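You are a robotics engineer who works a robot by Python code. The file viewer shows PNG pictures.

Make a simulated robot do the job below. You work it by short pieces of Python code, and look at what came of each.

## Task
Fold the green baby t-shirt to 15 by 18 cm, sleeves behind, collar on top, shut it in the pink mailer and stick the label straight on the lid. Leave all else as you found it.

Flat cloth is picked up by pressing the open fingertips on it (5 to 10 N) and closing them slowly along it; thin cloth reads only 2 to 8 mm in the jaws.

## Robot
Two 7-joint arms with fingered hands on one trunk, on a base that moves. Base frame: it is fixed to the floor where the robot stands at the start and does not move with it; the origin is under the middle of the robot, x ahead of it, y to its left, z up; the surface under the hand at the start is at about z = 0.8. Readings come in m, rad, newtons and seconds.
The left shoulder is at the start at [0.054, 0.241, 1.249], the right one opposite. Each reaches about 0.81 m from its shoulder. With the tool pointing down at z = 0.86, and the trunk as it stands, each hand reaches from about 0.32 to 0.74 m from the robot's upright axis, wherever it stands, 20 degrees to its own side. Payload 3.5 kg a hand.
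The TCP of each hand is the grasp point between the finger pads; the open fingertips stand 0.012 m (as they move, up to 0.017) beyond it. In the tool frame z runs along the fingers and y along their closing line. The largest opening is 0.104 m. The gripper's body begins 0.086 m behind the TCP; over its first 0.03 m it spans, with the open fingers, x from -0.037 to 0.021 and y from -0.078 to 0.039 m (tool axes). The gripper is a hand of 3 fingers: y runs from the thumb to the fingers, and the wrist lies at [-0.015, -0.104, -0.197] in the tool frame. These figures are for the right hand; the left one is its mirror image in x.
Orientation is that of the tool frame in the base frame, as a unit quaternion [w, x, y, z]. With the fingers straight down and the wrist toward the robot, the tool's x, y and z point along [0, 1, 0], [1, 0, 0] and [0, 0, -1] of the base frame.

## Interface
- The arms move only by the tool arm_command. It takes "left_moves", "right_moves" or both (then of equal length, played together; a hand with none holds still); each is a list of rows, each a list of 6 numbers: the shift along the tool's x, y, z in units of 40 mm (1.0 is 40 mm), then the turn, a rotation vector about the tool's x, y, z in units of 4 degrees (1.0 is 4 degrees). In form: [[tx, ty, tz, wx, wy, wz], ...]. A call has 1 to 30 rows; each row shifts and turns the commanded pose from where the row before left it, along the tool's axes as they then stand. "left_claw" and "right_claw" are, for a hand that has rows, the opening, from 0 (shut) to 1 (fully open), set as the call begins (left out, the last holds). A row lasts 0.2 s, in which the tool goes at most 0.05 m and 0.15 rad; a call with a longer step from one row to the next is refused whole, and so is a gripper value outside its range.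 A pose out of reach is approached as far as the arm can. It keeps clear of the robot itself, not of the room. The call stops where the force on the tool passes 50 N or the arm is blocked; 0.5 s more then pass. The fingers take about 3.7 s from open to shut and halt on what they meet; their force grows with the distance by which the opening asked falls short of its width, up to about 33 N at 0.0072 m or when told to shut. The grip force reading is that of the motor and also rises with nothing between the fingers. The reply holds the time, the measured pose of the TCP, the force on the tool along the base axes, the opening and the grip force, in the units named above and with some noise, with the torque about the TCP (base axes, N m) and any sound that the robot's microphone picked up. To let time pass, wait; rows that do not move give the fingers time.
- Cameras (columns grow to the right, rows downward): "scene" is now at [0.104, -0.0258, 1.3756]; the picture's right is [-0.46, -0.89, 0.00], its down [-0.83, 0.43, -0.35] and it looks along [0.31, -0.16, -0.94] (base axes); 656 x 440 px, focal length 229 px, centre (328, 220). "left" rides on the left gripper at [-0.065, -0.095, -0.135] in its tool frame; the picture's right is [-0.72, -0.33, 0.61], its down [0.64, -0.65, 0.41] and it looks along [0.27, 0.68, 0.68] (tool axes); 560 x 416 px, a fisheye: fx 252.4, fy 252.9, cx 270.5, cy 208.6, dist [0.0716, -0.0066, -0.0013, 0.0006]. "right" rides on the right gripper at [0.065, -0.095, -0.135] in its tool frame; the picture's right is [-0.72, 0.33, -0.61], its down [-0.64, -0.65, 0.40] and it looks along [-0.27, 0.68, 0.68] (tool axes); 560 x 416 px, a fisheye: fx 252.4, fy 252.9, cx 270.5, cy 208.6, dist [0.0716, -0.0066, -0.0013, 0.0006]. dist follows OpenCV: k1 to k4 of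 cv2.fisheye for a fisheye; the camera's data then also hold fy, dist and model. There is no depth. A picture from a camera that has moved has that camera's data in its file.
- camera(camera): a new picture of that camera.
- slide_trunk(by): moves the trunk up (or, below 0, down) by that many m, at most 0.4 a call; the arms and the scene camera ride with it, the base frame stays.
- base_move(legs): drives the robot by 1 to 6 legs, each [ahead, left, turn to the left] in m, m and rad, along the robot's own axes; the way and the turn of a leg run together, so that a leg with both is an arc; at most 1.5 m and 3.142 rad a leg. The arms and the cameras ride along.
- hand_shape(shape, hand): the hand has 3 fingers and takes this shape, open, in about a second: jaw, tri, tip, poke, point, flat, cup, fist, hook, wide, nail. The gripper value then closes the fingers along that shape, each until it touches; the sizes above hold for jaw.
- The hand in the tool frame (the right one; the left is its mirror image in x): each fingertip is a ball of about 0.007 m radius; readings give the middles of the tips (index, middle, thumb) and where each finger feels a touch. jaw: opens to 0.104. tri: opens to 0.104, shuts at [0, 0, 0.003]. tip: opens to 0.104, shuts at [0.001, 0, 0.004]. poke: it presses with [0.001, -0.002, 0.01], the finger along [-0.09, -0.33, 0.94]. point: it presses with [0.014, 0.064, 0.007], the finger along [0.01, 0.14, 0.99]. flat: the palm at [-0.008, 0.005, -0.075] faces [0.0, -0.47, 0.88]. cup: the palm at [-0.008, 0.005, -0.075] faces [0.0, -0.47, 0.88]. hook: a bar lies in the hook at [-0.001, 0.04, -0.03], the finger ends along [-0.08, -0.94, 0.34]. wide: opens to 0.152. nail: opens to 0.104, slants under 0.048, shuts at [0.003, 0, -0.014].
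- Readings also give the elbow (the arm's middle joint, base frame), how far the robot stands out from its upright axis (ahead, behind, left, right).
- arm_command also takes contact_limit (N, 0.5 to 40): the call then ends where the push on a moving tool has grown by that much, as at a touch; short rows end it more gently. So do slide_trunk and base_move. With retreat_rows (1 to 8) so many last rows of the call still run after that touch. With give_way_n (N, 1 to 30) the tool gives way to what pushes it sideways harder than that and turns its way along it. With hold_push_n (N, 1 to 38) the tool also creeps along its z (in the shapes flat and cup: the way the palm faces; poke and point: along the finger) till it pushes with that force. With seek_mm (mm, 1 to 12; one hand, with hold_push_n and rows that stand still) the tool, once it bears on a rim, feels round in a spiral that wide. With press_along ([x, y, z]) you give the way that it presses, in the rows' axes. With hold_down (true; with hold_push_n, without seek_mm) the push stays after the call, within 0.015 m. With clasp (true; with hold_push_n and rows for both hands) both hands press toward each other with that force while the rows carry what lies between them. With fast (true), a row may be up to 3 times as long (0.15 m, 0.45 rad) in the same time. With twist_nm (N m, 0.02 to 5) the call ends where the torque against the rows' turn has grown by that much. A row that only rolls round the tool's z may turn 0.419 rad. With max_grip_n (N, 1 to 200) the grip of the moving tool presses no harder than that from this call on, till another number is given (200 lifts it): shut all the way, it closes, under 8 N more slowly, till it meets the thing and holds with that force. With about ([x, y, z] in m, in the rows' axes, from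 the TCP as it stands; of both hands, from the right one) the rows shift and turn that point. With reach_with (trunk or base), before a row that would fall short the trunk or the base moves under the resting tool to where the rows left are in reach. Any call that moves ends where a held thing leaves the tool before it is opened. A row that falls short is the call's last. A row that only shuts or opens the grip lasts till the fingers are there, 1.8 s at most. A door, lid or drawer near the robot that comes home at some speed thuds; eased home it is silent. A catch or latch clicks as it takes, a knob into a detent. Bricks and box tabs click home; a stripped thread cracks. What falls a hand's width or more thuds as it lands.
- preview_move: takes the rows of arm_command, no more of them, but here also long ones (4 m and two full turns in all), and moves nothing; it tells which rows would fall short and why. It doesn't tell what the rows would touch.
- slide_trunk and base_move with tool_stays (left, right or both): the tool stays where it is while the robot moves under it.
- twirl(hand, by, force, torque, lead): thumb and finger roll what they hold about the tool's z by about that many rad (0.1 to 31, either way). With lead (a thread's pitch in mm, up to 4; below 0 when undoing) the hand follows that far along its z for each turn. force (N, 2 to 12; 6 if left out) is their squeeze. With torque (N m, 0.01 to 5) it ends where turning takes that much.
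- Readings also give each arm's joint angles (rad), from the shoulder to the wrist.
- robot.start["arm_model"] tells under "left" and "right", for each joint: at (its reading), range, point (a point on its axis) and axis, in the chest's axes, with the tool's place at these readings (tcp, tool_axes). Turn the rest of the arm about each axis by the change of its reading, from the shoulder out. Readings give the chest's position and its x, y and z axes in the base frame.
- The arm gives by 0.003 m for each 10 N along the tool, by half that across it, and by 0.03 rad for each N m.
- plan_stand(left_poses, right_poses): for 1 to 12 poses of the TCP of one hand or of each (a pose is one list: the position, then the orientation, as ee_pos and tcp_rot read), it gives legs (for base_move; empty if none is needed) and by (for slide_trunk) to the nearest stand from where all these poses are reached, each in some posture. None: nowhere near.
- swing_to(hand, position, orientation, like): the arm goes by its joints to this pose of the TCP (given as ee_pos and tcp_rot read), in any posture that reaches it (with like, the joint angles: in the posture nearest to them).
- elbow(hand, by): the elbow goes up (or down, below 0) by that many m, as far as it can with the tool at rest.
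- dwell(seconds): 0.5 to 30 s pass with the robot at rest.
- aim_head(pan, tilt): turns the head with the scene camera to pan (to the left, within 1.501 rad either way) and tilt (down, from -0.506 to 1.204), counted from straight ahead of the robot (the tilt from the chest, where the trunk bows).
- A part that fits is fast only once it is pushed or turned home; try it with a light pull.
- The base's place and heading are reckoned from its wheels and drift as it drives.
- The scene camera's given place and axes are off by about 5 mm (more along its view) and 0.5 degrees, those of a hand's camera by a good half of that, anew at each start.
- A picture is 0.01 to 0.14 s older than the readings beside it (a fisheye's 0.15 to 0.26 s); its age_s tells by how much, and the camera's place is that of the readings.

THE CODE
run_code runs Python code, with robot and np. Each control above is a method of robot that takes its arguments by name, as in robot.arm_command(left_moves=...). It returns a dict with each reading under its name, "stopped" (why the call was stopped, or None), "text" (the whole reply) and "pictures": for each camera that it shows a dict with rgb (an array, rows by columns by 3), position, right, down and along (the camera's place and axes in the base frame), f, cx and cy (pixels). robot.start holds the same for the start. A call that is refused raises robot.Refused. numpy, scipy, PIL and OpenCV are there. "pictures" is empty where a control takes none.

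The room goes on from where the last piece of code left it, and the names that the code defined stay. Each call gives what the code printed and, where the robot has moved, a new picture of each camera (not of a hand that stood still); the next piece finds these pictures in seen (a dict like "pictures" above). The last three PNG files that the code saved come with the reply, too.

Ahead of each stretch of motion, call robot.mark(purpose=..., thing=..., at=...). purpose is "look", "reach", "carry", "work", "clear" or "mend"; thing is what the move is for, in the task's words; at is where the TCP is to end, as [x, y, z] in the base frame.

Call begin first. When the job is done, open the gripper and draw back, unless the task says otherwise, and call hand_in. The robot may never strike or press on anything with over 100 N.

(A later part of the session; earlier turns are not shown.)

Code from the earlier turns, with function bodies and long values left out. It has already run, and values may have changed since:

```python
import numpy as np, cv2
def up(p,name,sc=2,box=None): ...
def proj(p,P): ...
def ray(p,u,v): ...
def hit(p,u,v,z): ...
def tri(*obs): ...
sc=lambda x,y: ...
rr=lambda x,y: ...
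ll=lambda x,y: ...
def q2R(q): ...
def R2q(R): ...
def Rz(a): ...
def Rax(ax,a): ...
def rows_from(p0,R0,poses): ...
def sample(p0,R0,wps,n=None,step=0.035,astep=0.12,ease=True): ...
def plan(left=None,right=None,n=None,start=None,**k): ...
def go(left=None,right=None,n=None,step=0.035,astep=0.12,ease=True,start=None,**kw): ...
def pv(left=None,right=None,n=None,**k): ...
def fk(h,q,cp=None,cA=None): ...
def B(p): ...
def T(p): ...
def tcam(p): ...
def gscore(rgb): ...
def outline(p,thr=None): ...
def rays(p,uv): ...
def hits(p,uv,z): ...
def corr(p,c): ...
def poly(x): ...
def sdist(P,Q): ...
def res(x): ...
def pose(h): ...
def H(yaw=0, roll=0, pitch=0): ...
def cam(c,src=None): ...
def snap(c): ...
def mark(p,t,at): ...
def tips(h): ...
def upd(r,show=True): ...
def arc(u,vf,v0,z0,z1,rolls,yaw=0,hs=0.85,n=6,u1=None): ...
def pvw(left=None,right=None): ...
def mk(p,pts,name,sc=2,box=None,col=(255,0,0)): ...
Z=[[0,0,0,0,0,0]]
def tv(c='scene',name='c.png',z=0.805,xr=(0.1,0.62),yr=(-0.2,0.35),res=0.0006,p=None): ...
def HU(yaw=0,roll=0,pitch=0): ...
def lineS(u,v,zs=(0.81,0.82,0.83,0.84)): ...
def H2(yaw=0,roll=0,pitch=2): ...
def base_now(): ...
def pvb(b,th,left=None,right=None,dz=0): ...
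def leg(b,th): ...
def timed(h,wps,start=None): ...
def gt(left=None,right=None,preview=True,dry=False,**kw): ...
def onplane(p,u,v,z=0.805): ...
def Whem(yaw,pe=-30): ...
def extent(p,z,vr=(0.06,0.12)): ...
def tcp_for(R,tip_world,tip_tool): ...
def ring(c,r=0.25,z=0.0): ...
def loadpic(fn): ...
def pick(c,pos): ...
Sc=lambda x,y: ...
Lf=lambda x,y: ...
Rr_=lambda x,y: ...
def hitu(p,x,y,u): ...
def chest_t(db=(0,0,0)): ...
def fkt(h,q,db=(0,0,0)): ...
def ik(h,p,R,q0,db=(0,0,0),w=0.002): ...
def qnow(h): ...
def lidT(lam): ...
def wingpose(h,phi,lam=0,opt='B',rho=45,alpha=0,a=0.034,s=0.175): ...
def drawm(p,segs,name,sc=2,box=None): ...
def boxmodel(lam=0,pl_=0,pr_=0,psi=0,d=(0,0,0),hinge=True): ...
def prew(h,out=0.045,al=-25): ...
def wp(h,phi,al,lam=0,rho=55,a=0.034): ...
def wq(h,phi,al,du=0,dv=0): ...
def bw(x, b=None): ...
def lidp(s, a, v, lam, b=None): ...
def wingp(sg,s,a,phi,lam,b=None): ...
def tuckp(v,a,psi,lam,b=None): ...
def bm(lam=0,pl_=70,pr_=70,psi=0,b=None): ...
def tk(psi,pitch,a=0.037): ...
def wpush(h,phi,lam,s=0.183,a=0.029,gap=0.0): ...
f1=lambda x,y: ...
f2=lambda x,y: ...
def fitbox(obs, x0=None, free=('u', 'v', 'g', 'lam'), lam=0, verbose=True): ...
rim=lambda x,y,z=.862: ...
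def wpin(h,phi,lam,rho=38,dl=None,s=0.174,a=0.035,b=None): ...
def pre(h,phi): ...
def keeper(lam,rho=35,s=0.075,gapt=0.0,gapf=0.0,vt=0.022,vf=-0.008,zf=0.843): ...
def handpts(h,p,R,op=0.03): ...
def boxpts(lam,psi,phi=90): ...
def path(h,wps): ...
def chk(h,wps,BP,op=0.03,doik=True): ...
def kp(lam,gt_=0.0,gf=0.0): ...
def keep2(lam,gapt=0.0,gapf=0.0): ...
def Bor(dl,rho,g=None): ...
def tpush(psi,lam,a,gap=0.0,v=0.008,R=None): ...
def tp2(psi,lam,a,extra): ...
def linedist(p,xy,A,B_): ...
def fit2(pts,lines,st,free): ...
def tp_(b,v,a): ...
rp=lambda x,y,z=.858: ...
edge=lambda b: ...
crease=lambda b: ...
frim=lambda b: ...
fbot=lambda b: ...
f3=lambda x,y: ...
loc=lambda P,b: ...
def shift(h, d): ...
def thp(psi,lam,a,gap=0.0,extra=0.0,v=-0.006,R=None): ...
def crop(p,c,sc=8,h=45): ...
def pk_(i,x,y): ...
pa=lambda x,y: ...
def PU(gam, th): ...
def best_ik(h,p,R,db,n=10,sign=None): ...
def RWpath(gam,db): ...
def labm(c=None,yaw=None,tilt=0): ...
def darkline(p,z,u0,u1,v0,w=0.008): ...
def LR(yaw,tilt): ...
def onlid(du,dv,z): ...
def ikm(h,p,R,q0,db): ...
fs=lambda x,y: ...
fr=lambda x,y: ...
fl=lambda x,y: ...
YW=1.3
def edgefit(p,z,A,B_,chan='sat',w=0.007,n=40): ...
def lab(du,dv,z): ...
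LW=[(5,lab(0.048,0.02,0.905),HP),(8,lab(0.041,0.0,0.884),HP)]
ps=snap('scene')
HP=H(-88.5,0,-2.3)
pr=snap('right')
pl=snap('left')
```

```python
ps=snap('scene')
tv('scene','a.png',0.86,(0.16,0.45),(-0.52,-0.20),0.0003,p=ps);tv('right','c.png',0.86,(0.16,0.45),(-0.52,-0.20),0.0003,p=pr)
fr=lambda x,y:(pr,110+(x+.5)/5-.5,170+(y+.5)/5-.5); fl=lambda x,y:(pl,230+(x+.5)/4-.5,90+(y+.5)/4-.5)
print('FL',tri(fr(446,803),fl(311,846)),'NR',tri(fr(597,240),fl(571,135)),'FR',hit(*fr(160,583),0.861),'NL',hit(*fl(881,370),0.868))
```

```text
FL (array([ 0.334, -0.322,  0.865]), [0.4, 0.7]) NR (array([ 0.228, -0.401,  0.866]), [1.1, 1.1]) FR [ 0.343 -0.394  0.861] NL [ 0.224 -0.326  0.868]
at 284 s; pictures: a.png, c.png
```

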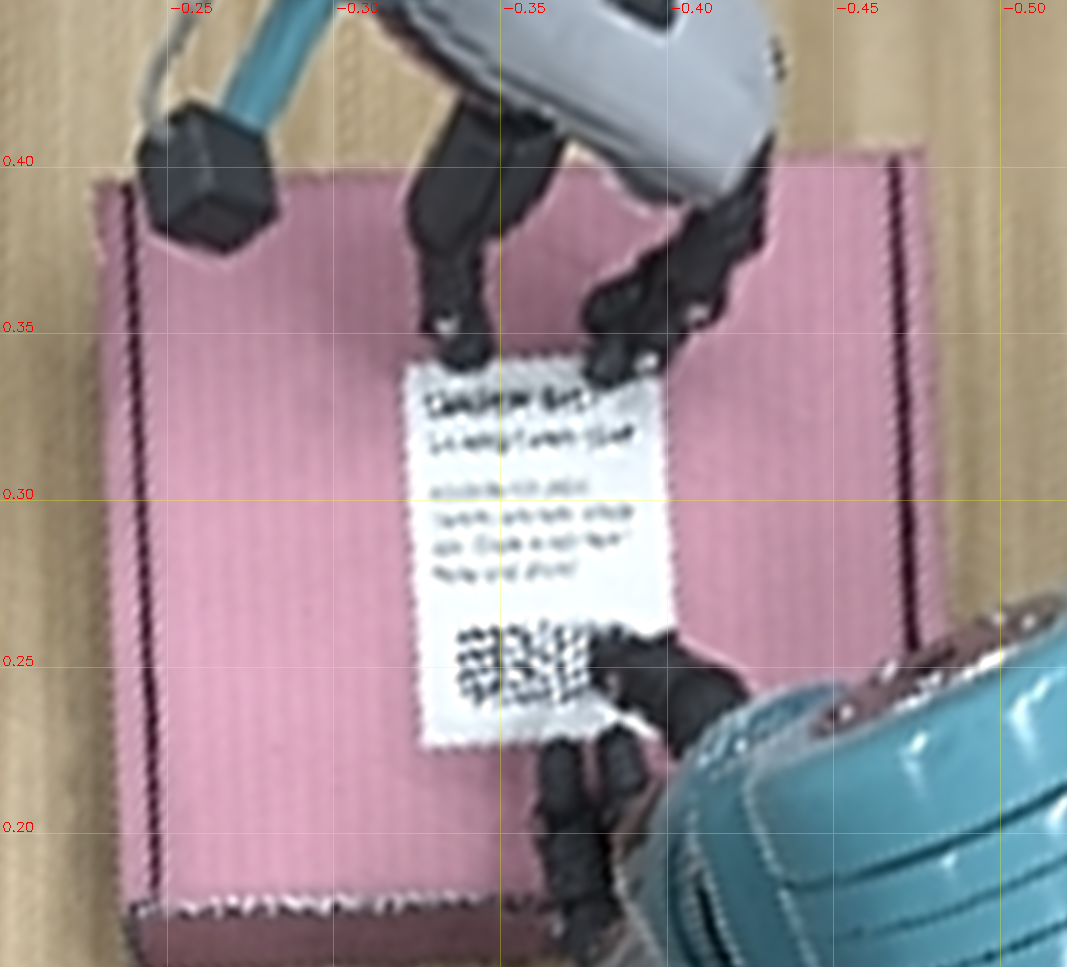

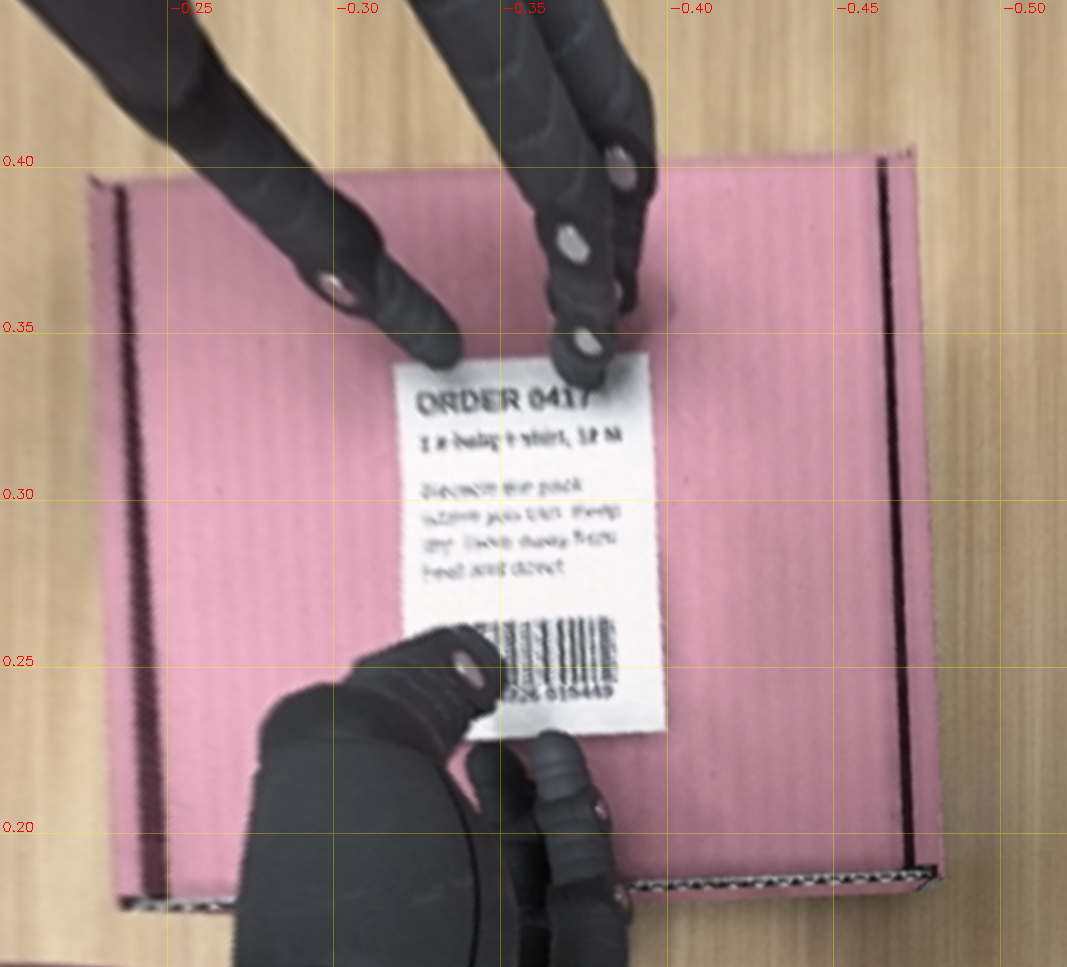

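```python
BX=dict(u=0.400,v=-0.3545,g=2.25); LC=np.array([0.2905,-0.3585,0.8595])
LBC=np.array([0.2845,-0.3595,0]); LG=2.8
def lab(du,dv,z): return LBC+Rz(LG)@np.array([du,dv,0])+[0,0,z]
HS=H(LG-90-15,0,-1.0)
RH=PU(24,38)
P,rad=handpts('right',np.zeros(3),RH,0.0145);print((P[:,2]-rad).round(3))
pH=onlid(-0.062,-0.097,0.8595+0.027)
mark('work','pink mailer',pH)
r=pvw(left=[(lab(0.046,0.0105,0.88),HS),(lab(-0.058,0.0105,0.871),HS),(lab(0.046,-0.008,0.871),HS),(lab(-0.058,-0.008,0.871),HS)],right=[(onlid(-0.065,-0.06,0.90),PU(18,34)),(pH+[0,0,0.008],RH),(pH-[0,0,0.004],RH),(pH,RH)])
assert 'every row is in reach' in r['text']
pL,RL=pose('left')
r=gt(left=[(2,pL+[0,0,0.008],RL),(6,lab(0.046,0.0105,0.878),HS)],right=[(3,onlid(-0.067,-0.06,0.899),PU(18,34)),(6,pH+[0,0,0.007],RH)])
dn=[float(x) for x in pose('right')[1].T@np.array([0,0,-1.])]
r=upd(robot.arm_command(right_moves=Z*6,hold_push_n=9,hold_down=True,press_along=dn))
print(r['text'][-600:])
```

```text
[-0.021 -0.021  0.002 -0.005 -0.021  0.014  0.013  0.025  0.04   0.055  0.092  0.155  0.138]
every row is in reach
left fingertips at the last pose, as now bent (base frame): [[0.152, -0.417, 0.863], [0.168, -0.424, 0.863], [0.172, -0.382, 0.865]]
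right fingertips at the last pose, as now bent (base frame): [[0.152, -0.496, 0.874], [0.147, -0.48, 0.873], [0.166, -0.486, 0.897]]
t 285.6 stopped None
  left [ 0.331 -0.345  0.875] z [ 0.01  0.03 -1.  ] y [-0.21 -0.98 -0.03] F [-0.3  0.   0.4] w 0.0226 g 0.1 el [ 0.238 -0.054  1.226]
  right [ 0.233 -0.458  0.893] z [ 0.72  0.32 -0.61] y [-0.56 -0.25 -0.79] F [-0.1 -2.3 -2.1] w 0.0145 g 0.1 el [ 0.095 -0.73   1.214]
t 287.3 stopped None
  left [ 0.331 -0.345  0.875] z [ 0.01  0.03 -1.  ] y [-0.21 -0.98 -0.03] F [-0.1 -0.2  0.2] w 0.0226 g 0.1 el [ 0.238 -0.055  1.226]
  right [ 0.231 -0.457  0.881] z [ 0.71  0.32 -0.62] y [-0.57 -0.25 -0.78] F [-1.4 -3.8  9.8] w 0.0137 g 0.0 el [ 0.098 -0.728  1.209]
   left_mean force [-0.29, -0.07, 0.23]
   right_mean force [-1.33, -3.09, 2.51]
   right_still pressing with 9
   right_touch [[0.0087, 0.03, -0.0057], [-0.0107, 0.0409, -0.0172], None]
5], [-0.0109, 0.0103, 0.0021], [0.0001, -0.0149, 0.0026]]
right_touch: [[0.0087, 0.03, -0.0057], [-0.0107, 0.0409, -0.0172], -]
right_joint angles: [1.499, 1.093, -2.157, 2.414, -2.457, 1.056, 1.164]
right_elbow: [-0.022, -0.734, 1.209]
right joints allow a turn about the tool's z of: [1.047, -0.873]
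trunk travel left (down, up): [-0.347, 0.407]
robot x, y, heading: [-0.1473, -0.2058, -0.164]
stands out: [0.53, 0.24, 0.3, 0.57]
chest position: [-0.1139, -0.2142, 1.2525]
chest axes: [[0.9824, -0.1621, -0.0926], [0.1628, 0.9867, -0.0002], [0.0914, -0.0148, 0.9957]]
head pan, tilt: [-0.475, 1.21]
at 287 s; pictures: scene, right, left
```

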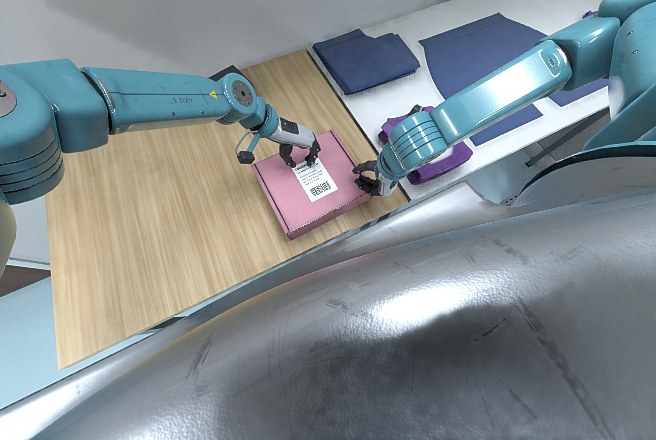

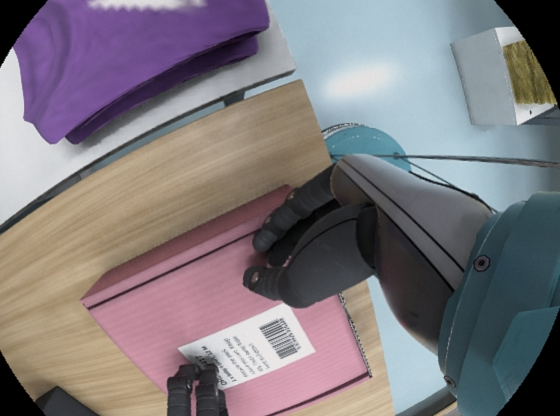

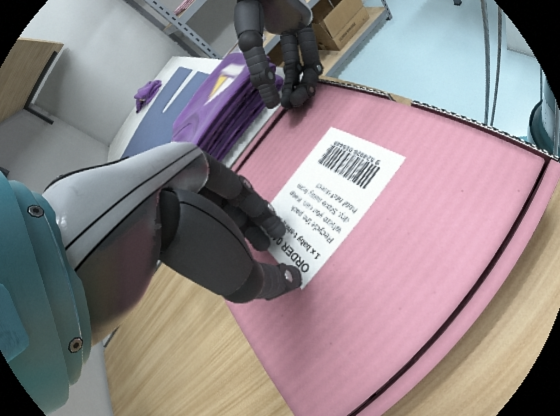

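```python
ps=snap('scene')
pl=snap('left')
pr=snap('right')
tv('scene','a.png',0.86,(0.16,0.45),(-0.52,-0.20),0.0003,p=ps)
up(pl,'b.png',2)
up(pr,'c.png',2)
print(pose('left'),pose('right'))
print(tips('left'))
import inspect
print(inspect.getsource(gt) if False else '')
print(lab(0.046,0.0105,0.875),lab(-0.058,0.0105,0.872))
```

```text
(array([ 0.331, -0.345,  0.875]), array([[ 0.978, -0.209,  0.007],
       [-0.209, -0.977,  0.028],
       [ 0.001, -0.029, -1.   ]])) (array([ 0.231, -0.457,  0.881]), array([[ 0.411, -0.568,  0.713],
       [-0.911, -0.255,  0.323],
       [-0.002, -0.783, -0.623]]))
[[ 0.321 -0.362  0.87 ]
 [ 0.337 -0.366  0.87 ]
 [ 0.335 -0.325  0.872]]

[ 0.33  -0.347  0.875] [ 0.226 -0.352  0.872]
at 287 s; pictures: a.png, b.png, c.png
```

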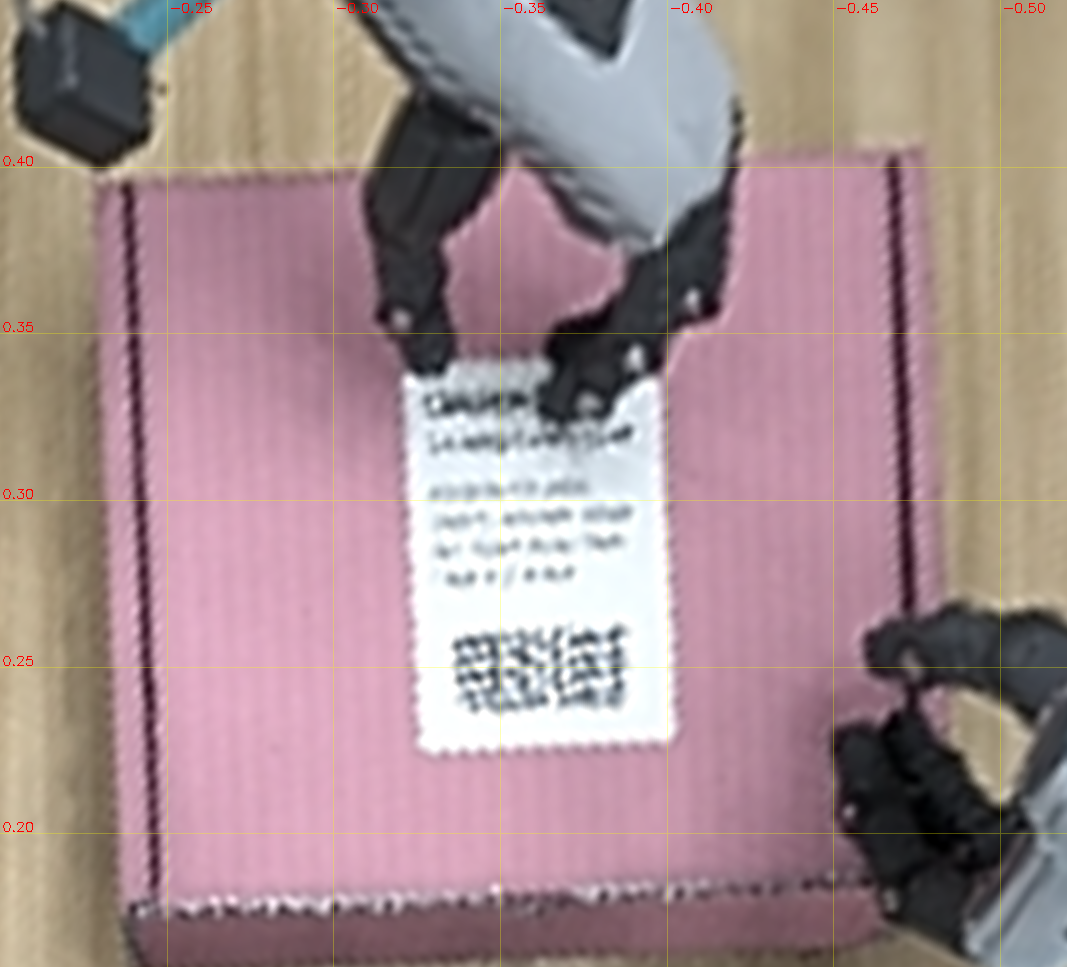

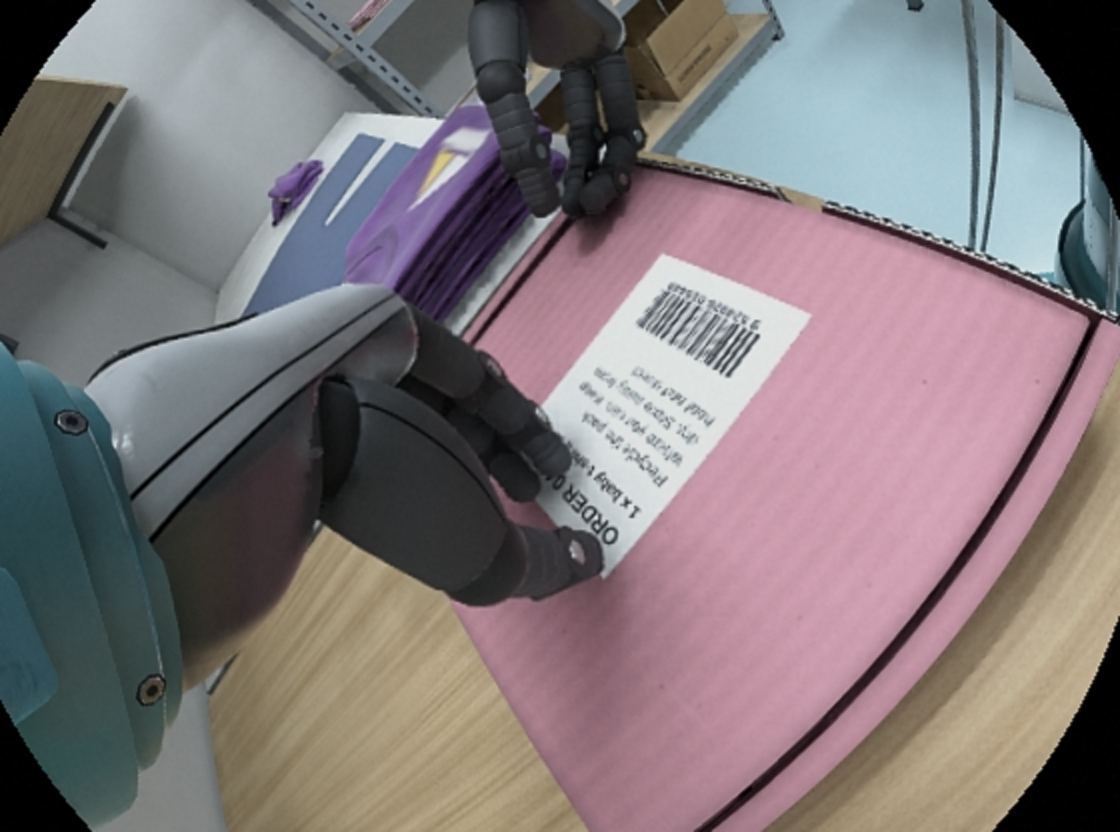

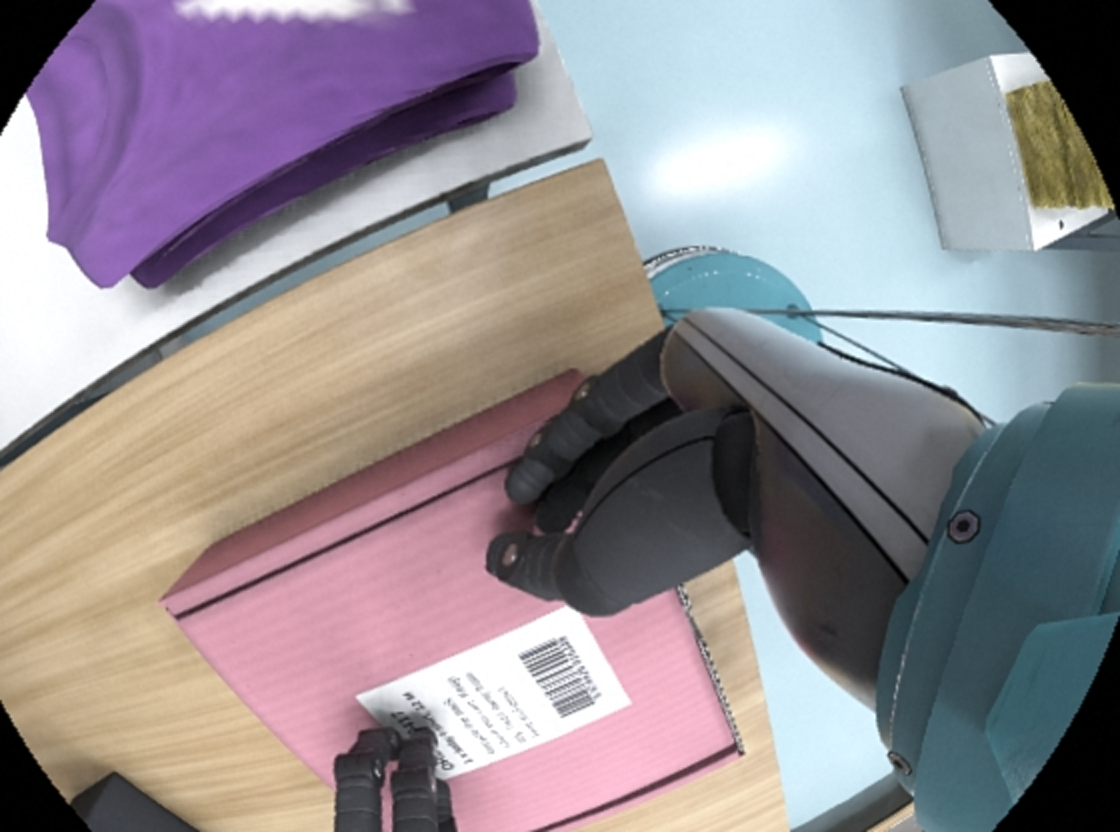

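```python
mark('work','label',lab(-0.058,0.0105,0.872))
def stroke_rows(h,p_from,p_to,n):
    p,R=pose(h)
    d=(np.array(p_to)-np.array(p_from)); d[2]=0
    dt=R.T@d/n/0.04
    return [[float(dt[0]),float(dt[1]),float(dt[2]),0,0,0] for _ in range(n)]
p0,R0=pose('left')
rows=[[0]*6]*3+stroke_rows('left',p0,lab(0.0,0.0105,0.872),5)
r=robot.arm_command(left_moves=rows,hold_push_n=7)
upd(r)
print(r['text'][:1500])
print(pose('left'),pose('right'))
ps=snap('scene')
tv('scene','a.png',0.86,(0.16,0.45),(-0.52,-0.20),0.0003,p=ps)
```

```text
t 289.4 stopped None
  left [ 0.286 -0.349  0.871] z [ 0.01  0.02 -1.  ] y [-0.21 -0.98 -0.02] F [2.5 0.5 6.2] w 0.0228 g 0.0 el [ 0.239 -0.053  1.247]
  right [ 0.233 -0.457  0.883] z [ 0.72  0.32 -0.62] y [-0.56 -0.25 -0.79] F [ 1.8 -3.1 10.2] w 0.0133 g 0.1 el [ 0.097 -0.728  1.209]
   left_touch [[-0.01, 0.0195, 0.012], [0.0109, 0.0175, 0.0118], None]
   right_still pressing with 9
   right_touch [None, [-0.0104, 0.0352, -0.005], None]
clock: 289.4
left_ee_pos: [0.2257, -0.3908, 0.8711]
left_tcp_rot: [-0.011, 0.983, -0.185, 0.006]
left_force: [2.5, 0.1, 6.2]
left_wrist_torque: [-0.1, 0.05, 0.02]
left_gripper_width: 0.0228
left_finger_force: 0.0
left_shape: jaw
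left_fingertips: [[-0.0066, 0.0186, 0.0046], [0.0103, 0.0188, 0.0039], [-0.0004, -0.0199, 0.0037]]
left_touch: [[-0.01, 0.0195, 0.012], [0.0109, 0.0175, 0.0118], -]
left_joint angles: [1.719, -0.143, -2.334, 1.309, -0.494, 0.382, 2.023]
left_elbow: [0.227, -0.091, 1.247]
right_ee_pos: [0.1554, -0.4886, 0.8829]
right_tcp_rot: [-0.348, 0.712, -0.548, 0.267]
right_force: [1.3, -3.4, 10.2]
right_still pressing with: 9
right_wrist_torque: [0.35, 0.13, 0.23]
right_gripper_width: 0.0133
right_finger_force: 0.1
right_shape: jaw
right_fingertips: [[0.0054, 0.0142, 0.0041], [-0.0111, 0.013, 0.0036], [0.0001, -0.0149, 0.0026]]
right_touch: [-, [-0.0104, 0.0352, -0.005], -]
right_joint angles: [1.501, 1.098, -2.154, 2.419, -2.464, 1.058, 1.166]
right_elbow: [-0.023, -0.734, 1.209]
left joints allow a turn about the tool's z of: [0.873, -0.349]
trunk travel left (down, up): [-0.347, 0.407]
robot x, y, heading: [-0.1473, -0.2058, -0.164]
stands out: [0.48, 0.24, 0.3, 0.57]
chest position: [-0.1137, -0.214, 1.2524]
chest axes: [[0.9824, -0.1621, -0.0928], [0.1628, 0.9867, -0.0004], [0.0916, -0.0147, 0.9957]]
head pan, tilt: [-0.475, 1.21]
(array([ 0.286, -0.349,  0.871]), array([[ 0.978, -0.207,  0.012],
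       [-0.207, -0.978,  0.022],
       [ 0.008, -0.024, -1.   ]])) (array([ 0.233, -0.457,  0.883]), array([[ 0.41 , -0.561,  0.719],
       [-0.912, -0.251,  0.324],
       [-0.001, -0.788, -0.615]]))
at 289 s; pictures: scene, left, a.png
```

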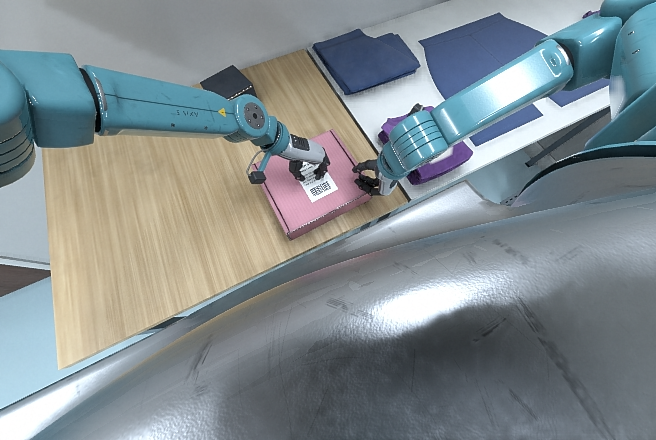

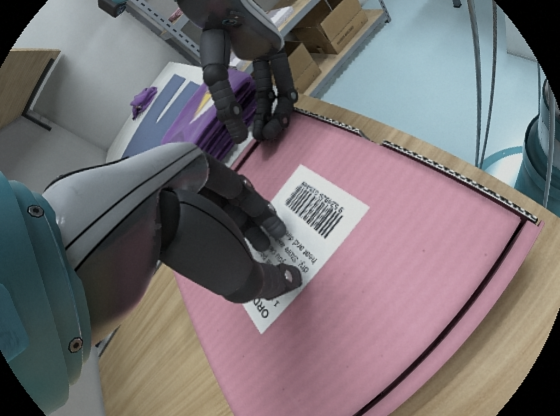

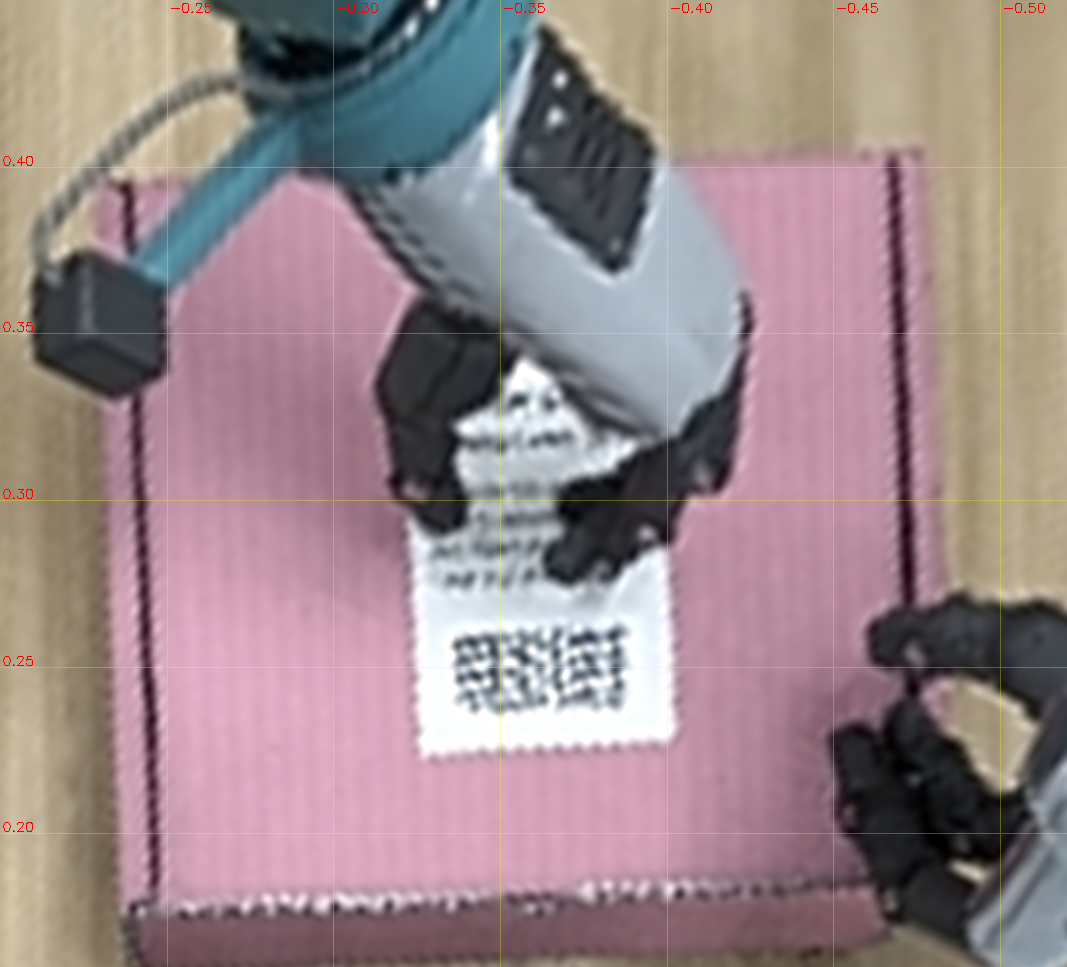

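```python
p0,R0=pose('left')
rows=stroke_rows('left',p0,lab(-0.058,0.0105,0.872),7)
rows[0][3]=-0.35; rows[1][3]=-0.25
r=robot.arm_command(left_moves=rows,hold_push_n=7)
upd(r)
print(pose('left'),pose('right'))
print(tips('left'))
ps=snap('scene')
tv('scene','a.png',0.86,(0.16,0.45),(-0.52,-0.20),0.0003,p=ps)
pr=snap('right'); up(pr,'c.png',2)
```

```text
t 291.3 stopped None
  left [ 0.226 -0.352  0.87 ] z [ 0.   -0.01 -1.  ] y [-0.21 -0.98  0.01] F [1.6 0.4 6.3] w 0.025 g 0.0 el [ 0.238 -0.058  1.267]
  right [ 0.233 -0.457  0.883] z [ 0.72  0.33 -0.61] y [-0.56 -0.25 -0.79] F [ 1.2 -2.4  8.4] w 0.0137 g 0.1 el [ 0.097 -0.729  1.209]
   left_touch [None, [0.0137, 0.0178, 0.0123], [-0.0042, -0.0232, 0.0121]]
   right_still pressing with 9
   right_touch [None, [-0.011, 0.035, -0.0037], None]
(array([ 0.226, -0.352,  0.87 ]), array([[ 0.978, -0.21 ,  0.002],
       [-0.21 , -0.978, -0.014],
       [ 0.005,  0.013, -1.   ]])) (array([ 0.233, -0.457,  0.883]), array([[ 0.411, -0.561,  0.719],
       [-0.912, -0.25 ,  0.325],
       [-0.002, -0.789, -0.614]]))
[[ 0.216 -0.369  0.865]
 [ 0.232 -0.373  0.866]
 [ 0.229 -0.333  0.866]]
at 291 s; pictures: scene, left, a.png, c.png
```

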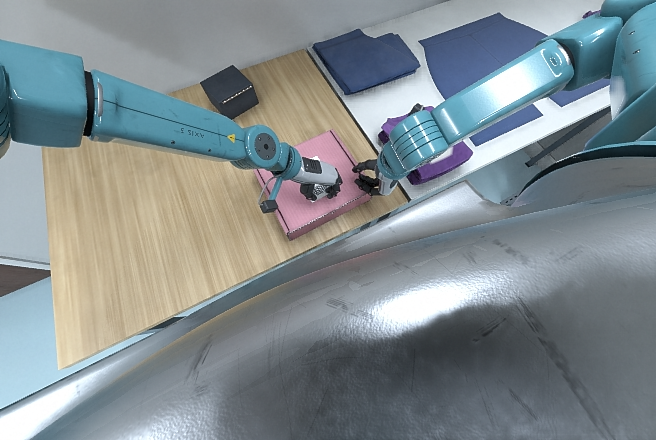

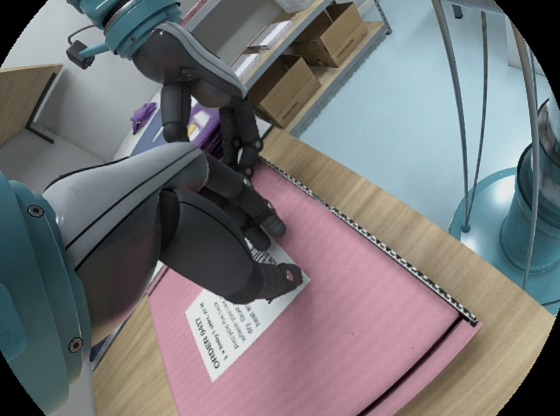

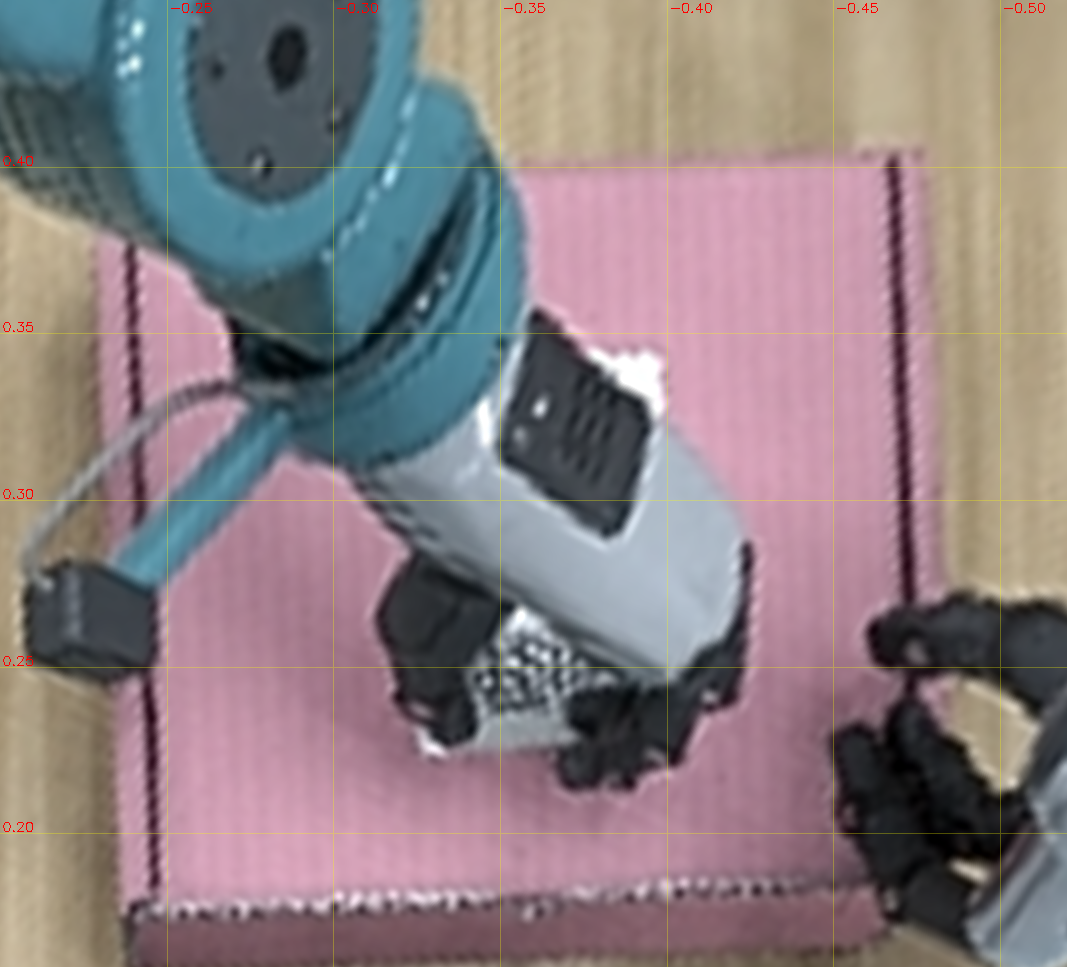

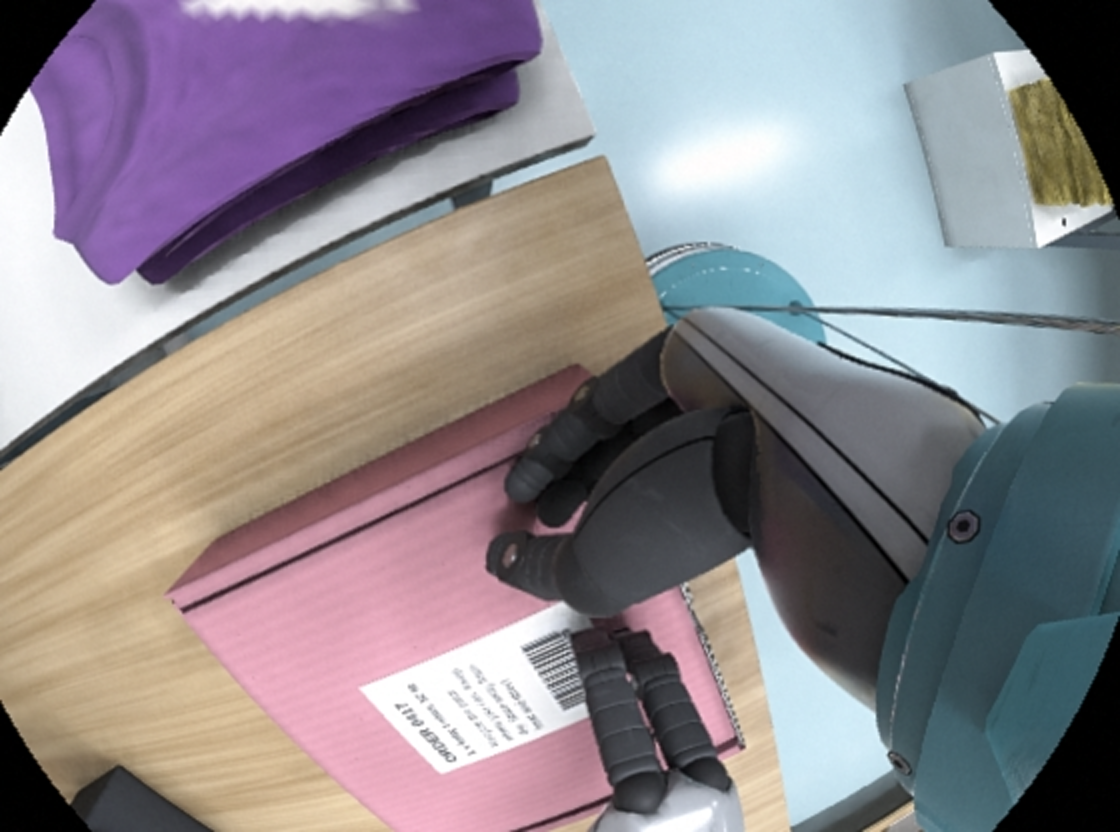

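```python
mark('work','label',lab(-0.058,-0.010,0.871))
p0,R0=pose('left')
way=[lab(du,0.0105,0.87) for du in np.linspace(-0.058,0.040,9)[1:]]+[lab(0.047,0.007,0.87),lab(0.049,0.0,0.87),lab(0.047,-0.007,0.87)]+[lab(du,-0.010,0.87) for du in np.linspace(0.040,-0.058,9)]
rows=[];prev=p0.copy()
for w in way:
    d=np.array(w)-prev; d[2]=0; prev=np.array(w)
    dt=R0.T@d/0.04
    rows.append([float(dt[0]),float(dt[1]),float(dt[2]),0,0,0])
pv=robot.preview_move(left_moves=rows)
print(pv['text'][:400])
if 'short' not in pv['text'] or 'no row' in pv['text'].lower() or 'none' in pv['text'].lower():
    print('ok?')
```

```text
every row is in reach
left fingertips at the last pose, as now bent (base frame): [[0.15, -0.419, 0.864], [0.165, -0.425, 0.864], [0.168, -0.384, 0.864]]
ok?
at 291 s; pictures: scene
```

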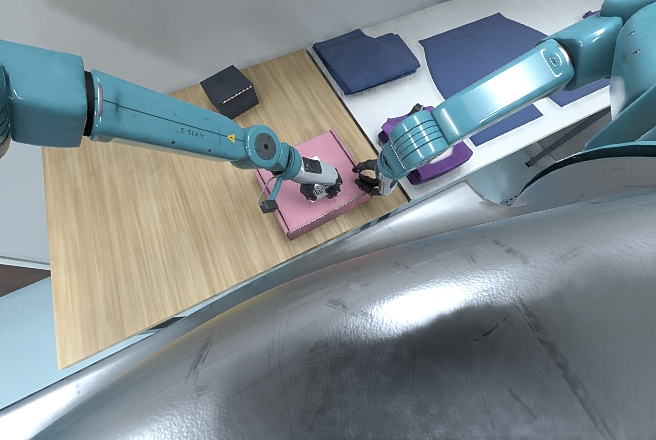

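```python
r=robot.arm_command(left_moves=rows,hold_push_n=7)
upd(r)
print(pose('left'),pose('right'))
print(tips('left'))
ps=snap('scene')
tv('scene','a.png',0.86,(0.16,0.45),(-0.52,-0.20),0.0003,p=ps)
pr=snap('right'); up(pr,'c.png',2)
```

```text
t 295.8 stopped None
  left [ 0.227 -0.373  0.87 ] z [ 0.   -0.01 -1.  ] y [-0.21 -0.98  0.01] F [ 2.4 -0.4  5.6] w 0.0234 g 0.1 el [ 0.233 -0.075  1.263]
  right [ 0.232 -0.457  0.883] z [ 0.72  0.32 -0.62] y [-0.56 -0.25 -0.79] F [ 0.6 -1.9 10.5] w 0.0133 g 0.0 el [ 0.097 -0.728  1.209]
   left_touch [None, None, [-0.0038, -0.0228, 0.0122]]
   right_still pressing with 9
   right_touch [None, [-0.0117, 0.0342, -0.0025], None]
(array([ 0.227, -0.373,  0.87 ]), array([[ 0.978, -0.209,  0.002],
       [-0.209, -0.978, -0.014],
       [ 0.005,  0.013, -1.   ]])) (array([ 0.232, -0.457,  0.883]), array([[ 0.409, -0.563,  0.718],
       [-0.912, -0.25 ,  0.324],
       [-0.003, -0.787, -0.616]]))
[[ 0.217 -0.389  0.866]
 [ 0.233 -0.393  0.867]
 [ 0.232 -0.354  0.867]]
at 296 s; pictures: scene, left, a.png, c.png
```

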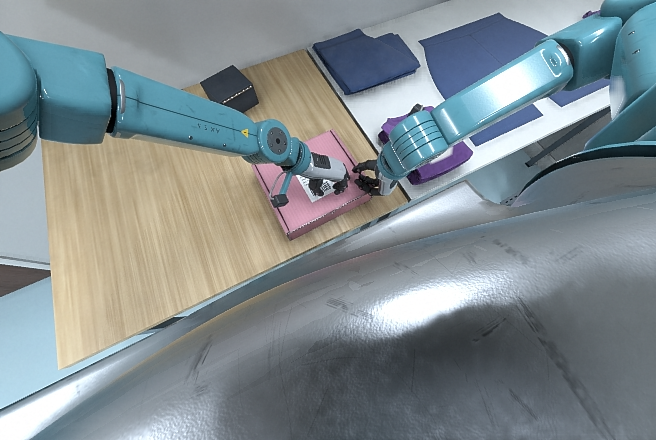

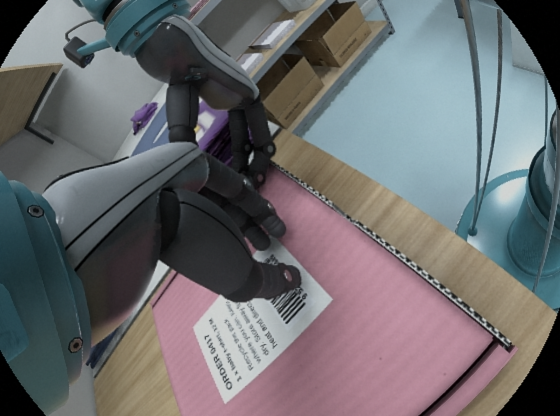

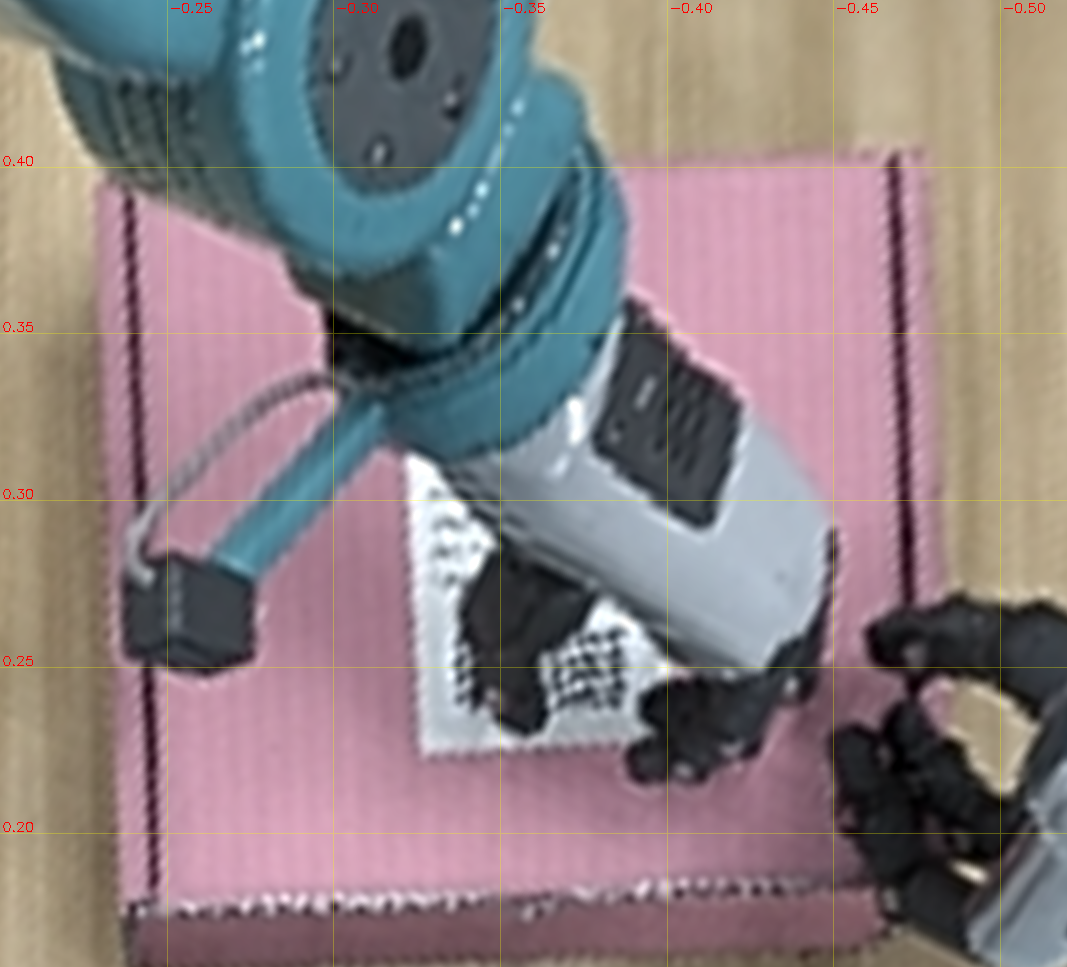

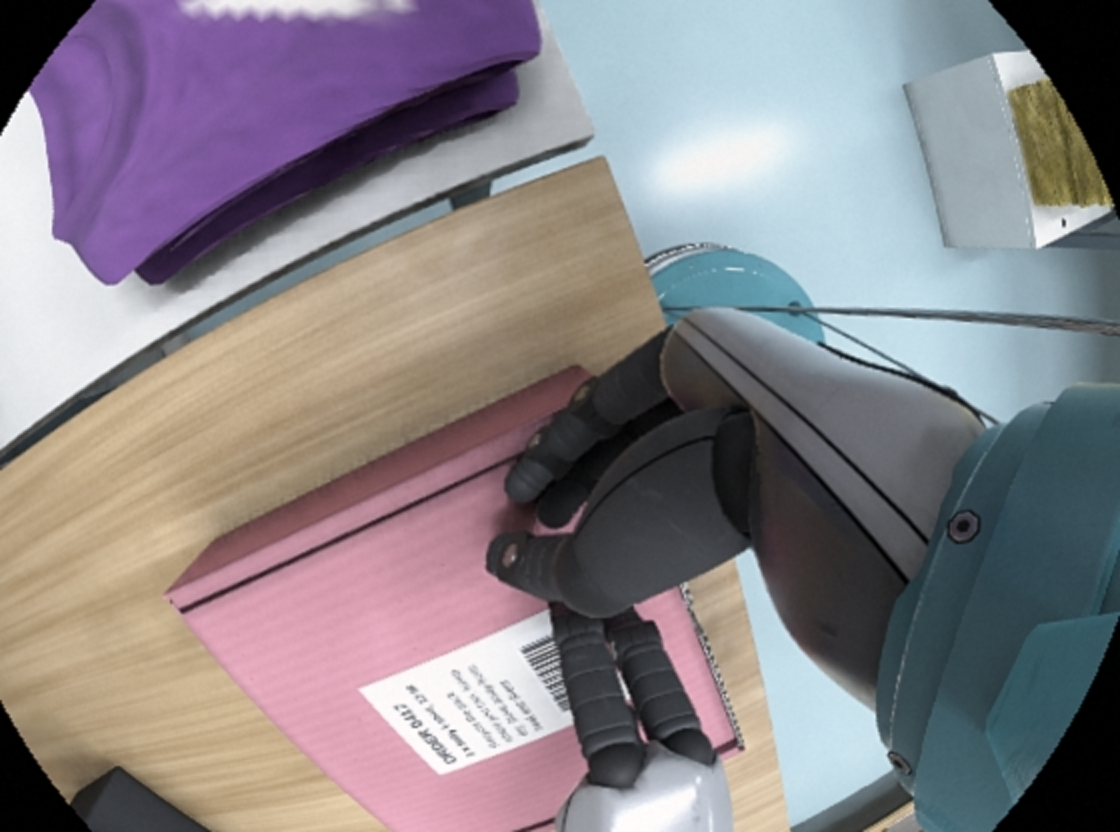

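```python
mark('work','label',lab(0.047,-0.010,0.871))
p0,R0=pose('left')
rows=[[0,0,0,0.45,0,0]]+stroke_rows('left',p0,lab(0.047,-0.010,0.872),9)
r=robot.arm_command(left_moves=rows,hold_push_n=7)
upd(r)
print(tips('left'))
pr=snap('right'); up(pr,'c.png',2)
pl=snap('left'); up(pl,'b.png',2)
ps=snap('scene')
tv('scene','a.png',0.86,(0.16,0.45),(-0.52,-0.20),0.0003,p=ps)
```

```text
t 298.3 stopped None
  left [ 0.33  -0.368  0.87 ] z [ 0.    0.01 -1.  ] y [-0.21 -0.98 -0.01] F [-2.3 -0.5  6.8] w 0.0236 g 0.1 el [ 0.232 -0.074  1.215]
  right [ 0.235 -0.456  0.884] z [ 0.72  0.32 -0.62] y [-0.56 -0.25 -0.79] F [ 5.2 -1.7  9.3] w 0.0129 g 0.0 el [ 0.099 -0.728  1.209]
   left_touch [[-0.0059, 0.0206, 0.0121], [0.012, 0.0165, 0.0119], None]
   right_still pressing with 9
   right_touch [None, [-0.0129, 0.0351, -0.0061], None]
[[ 0.322 -0.385  0.865]
 [ 0.336 -0.388  0.866]
 [ 0.334 -0.348  0.867]]
at 298 s; pictures: scene, left, c.png, b.png, a.png
```

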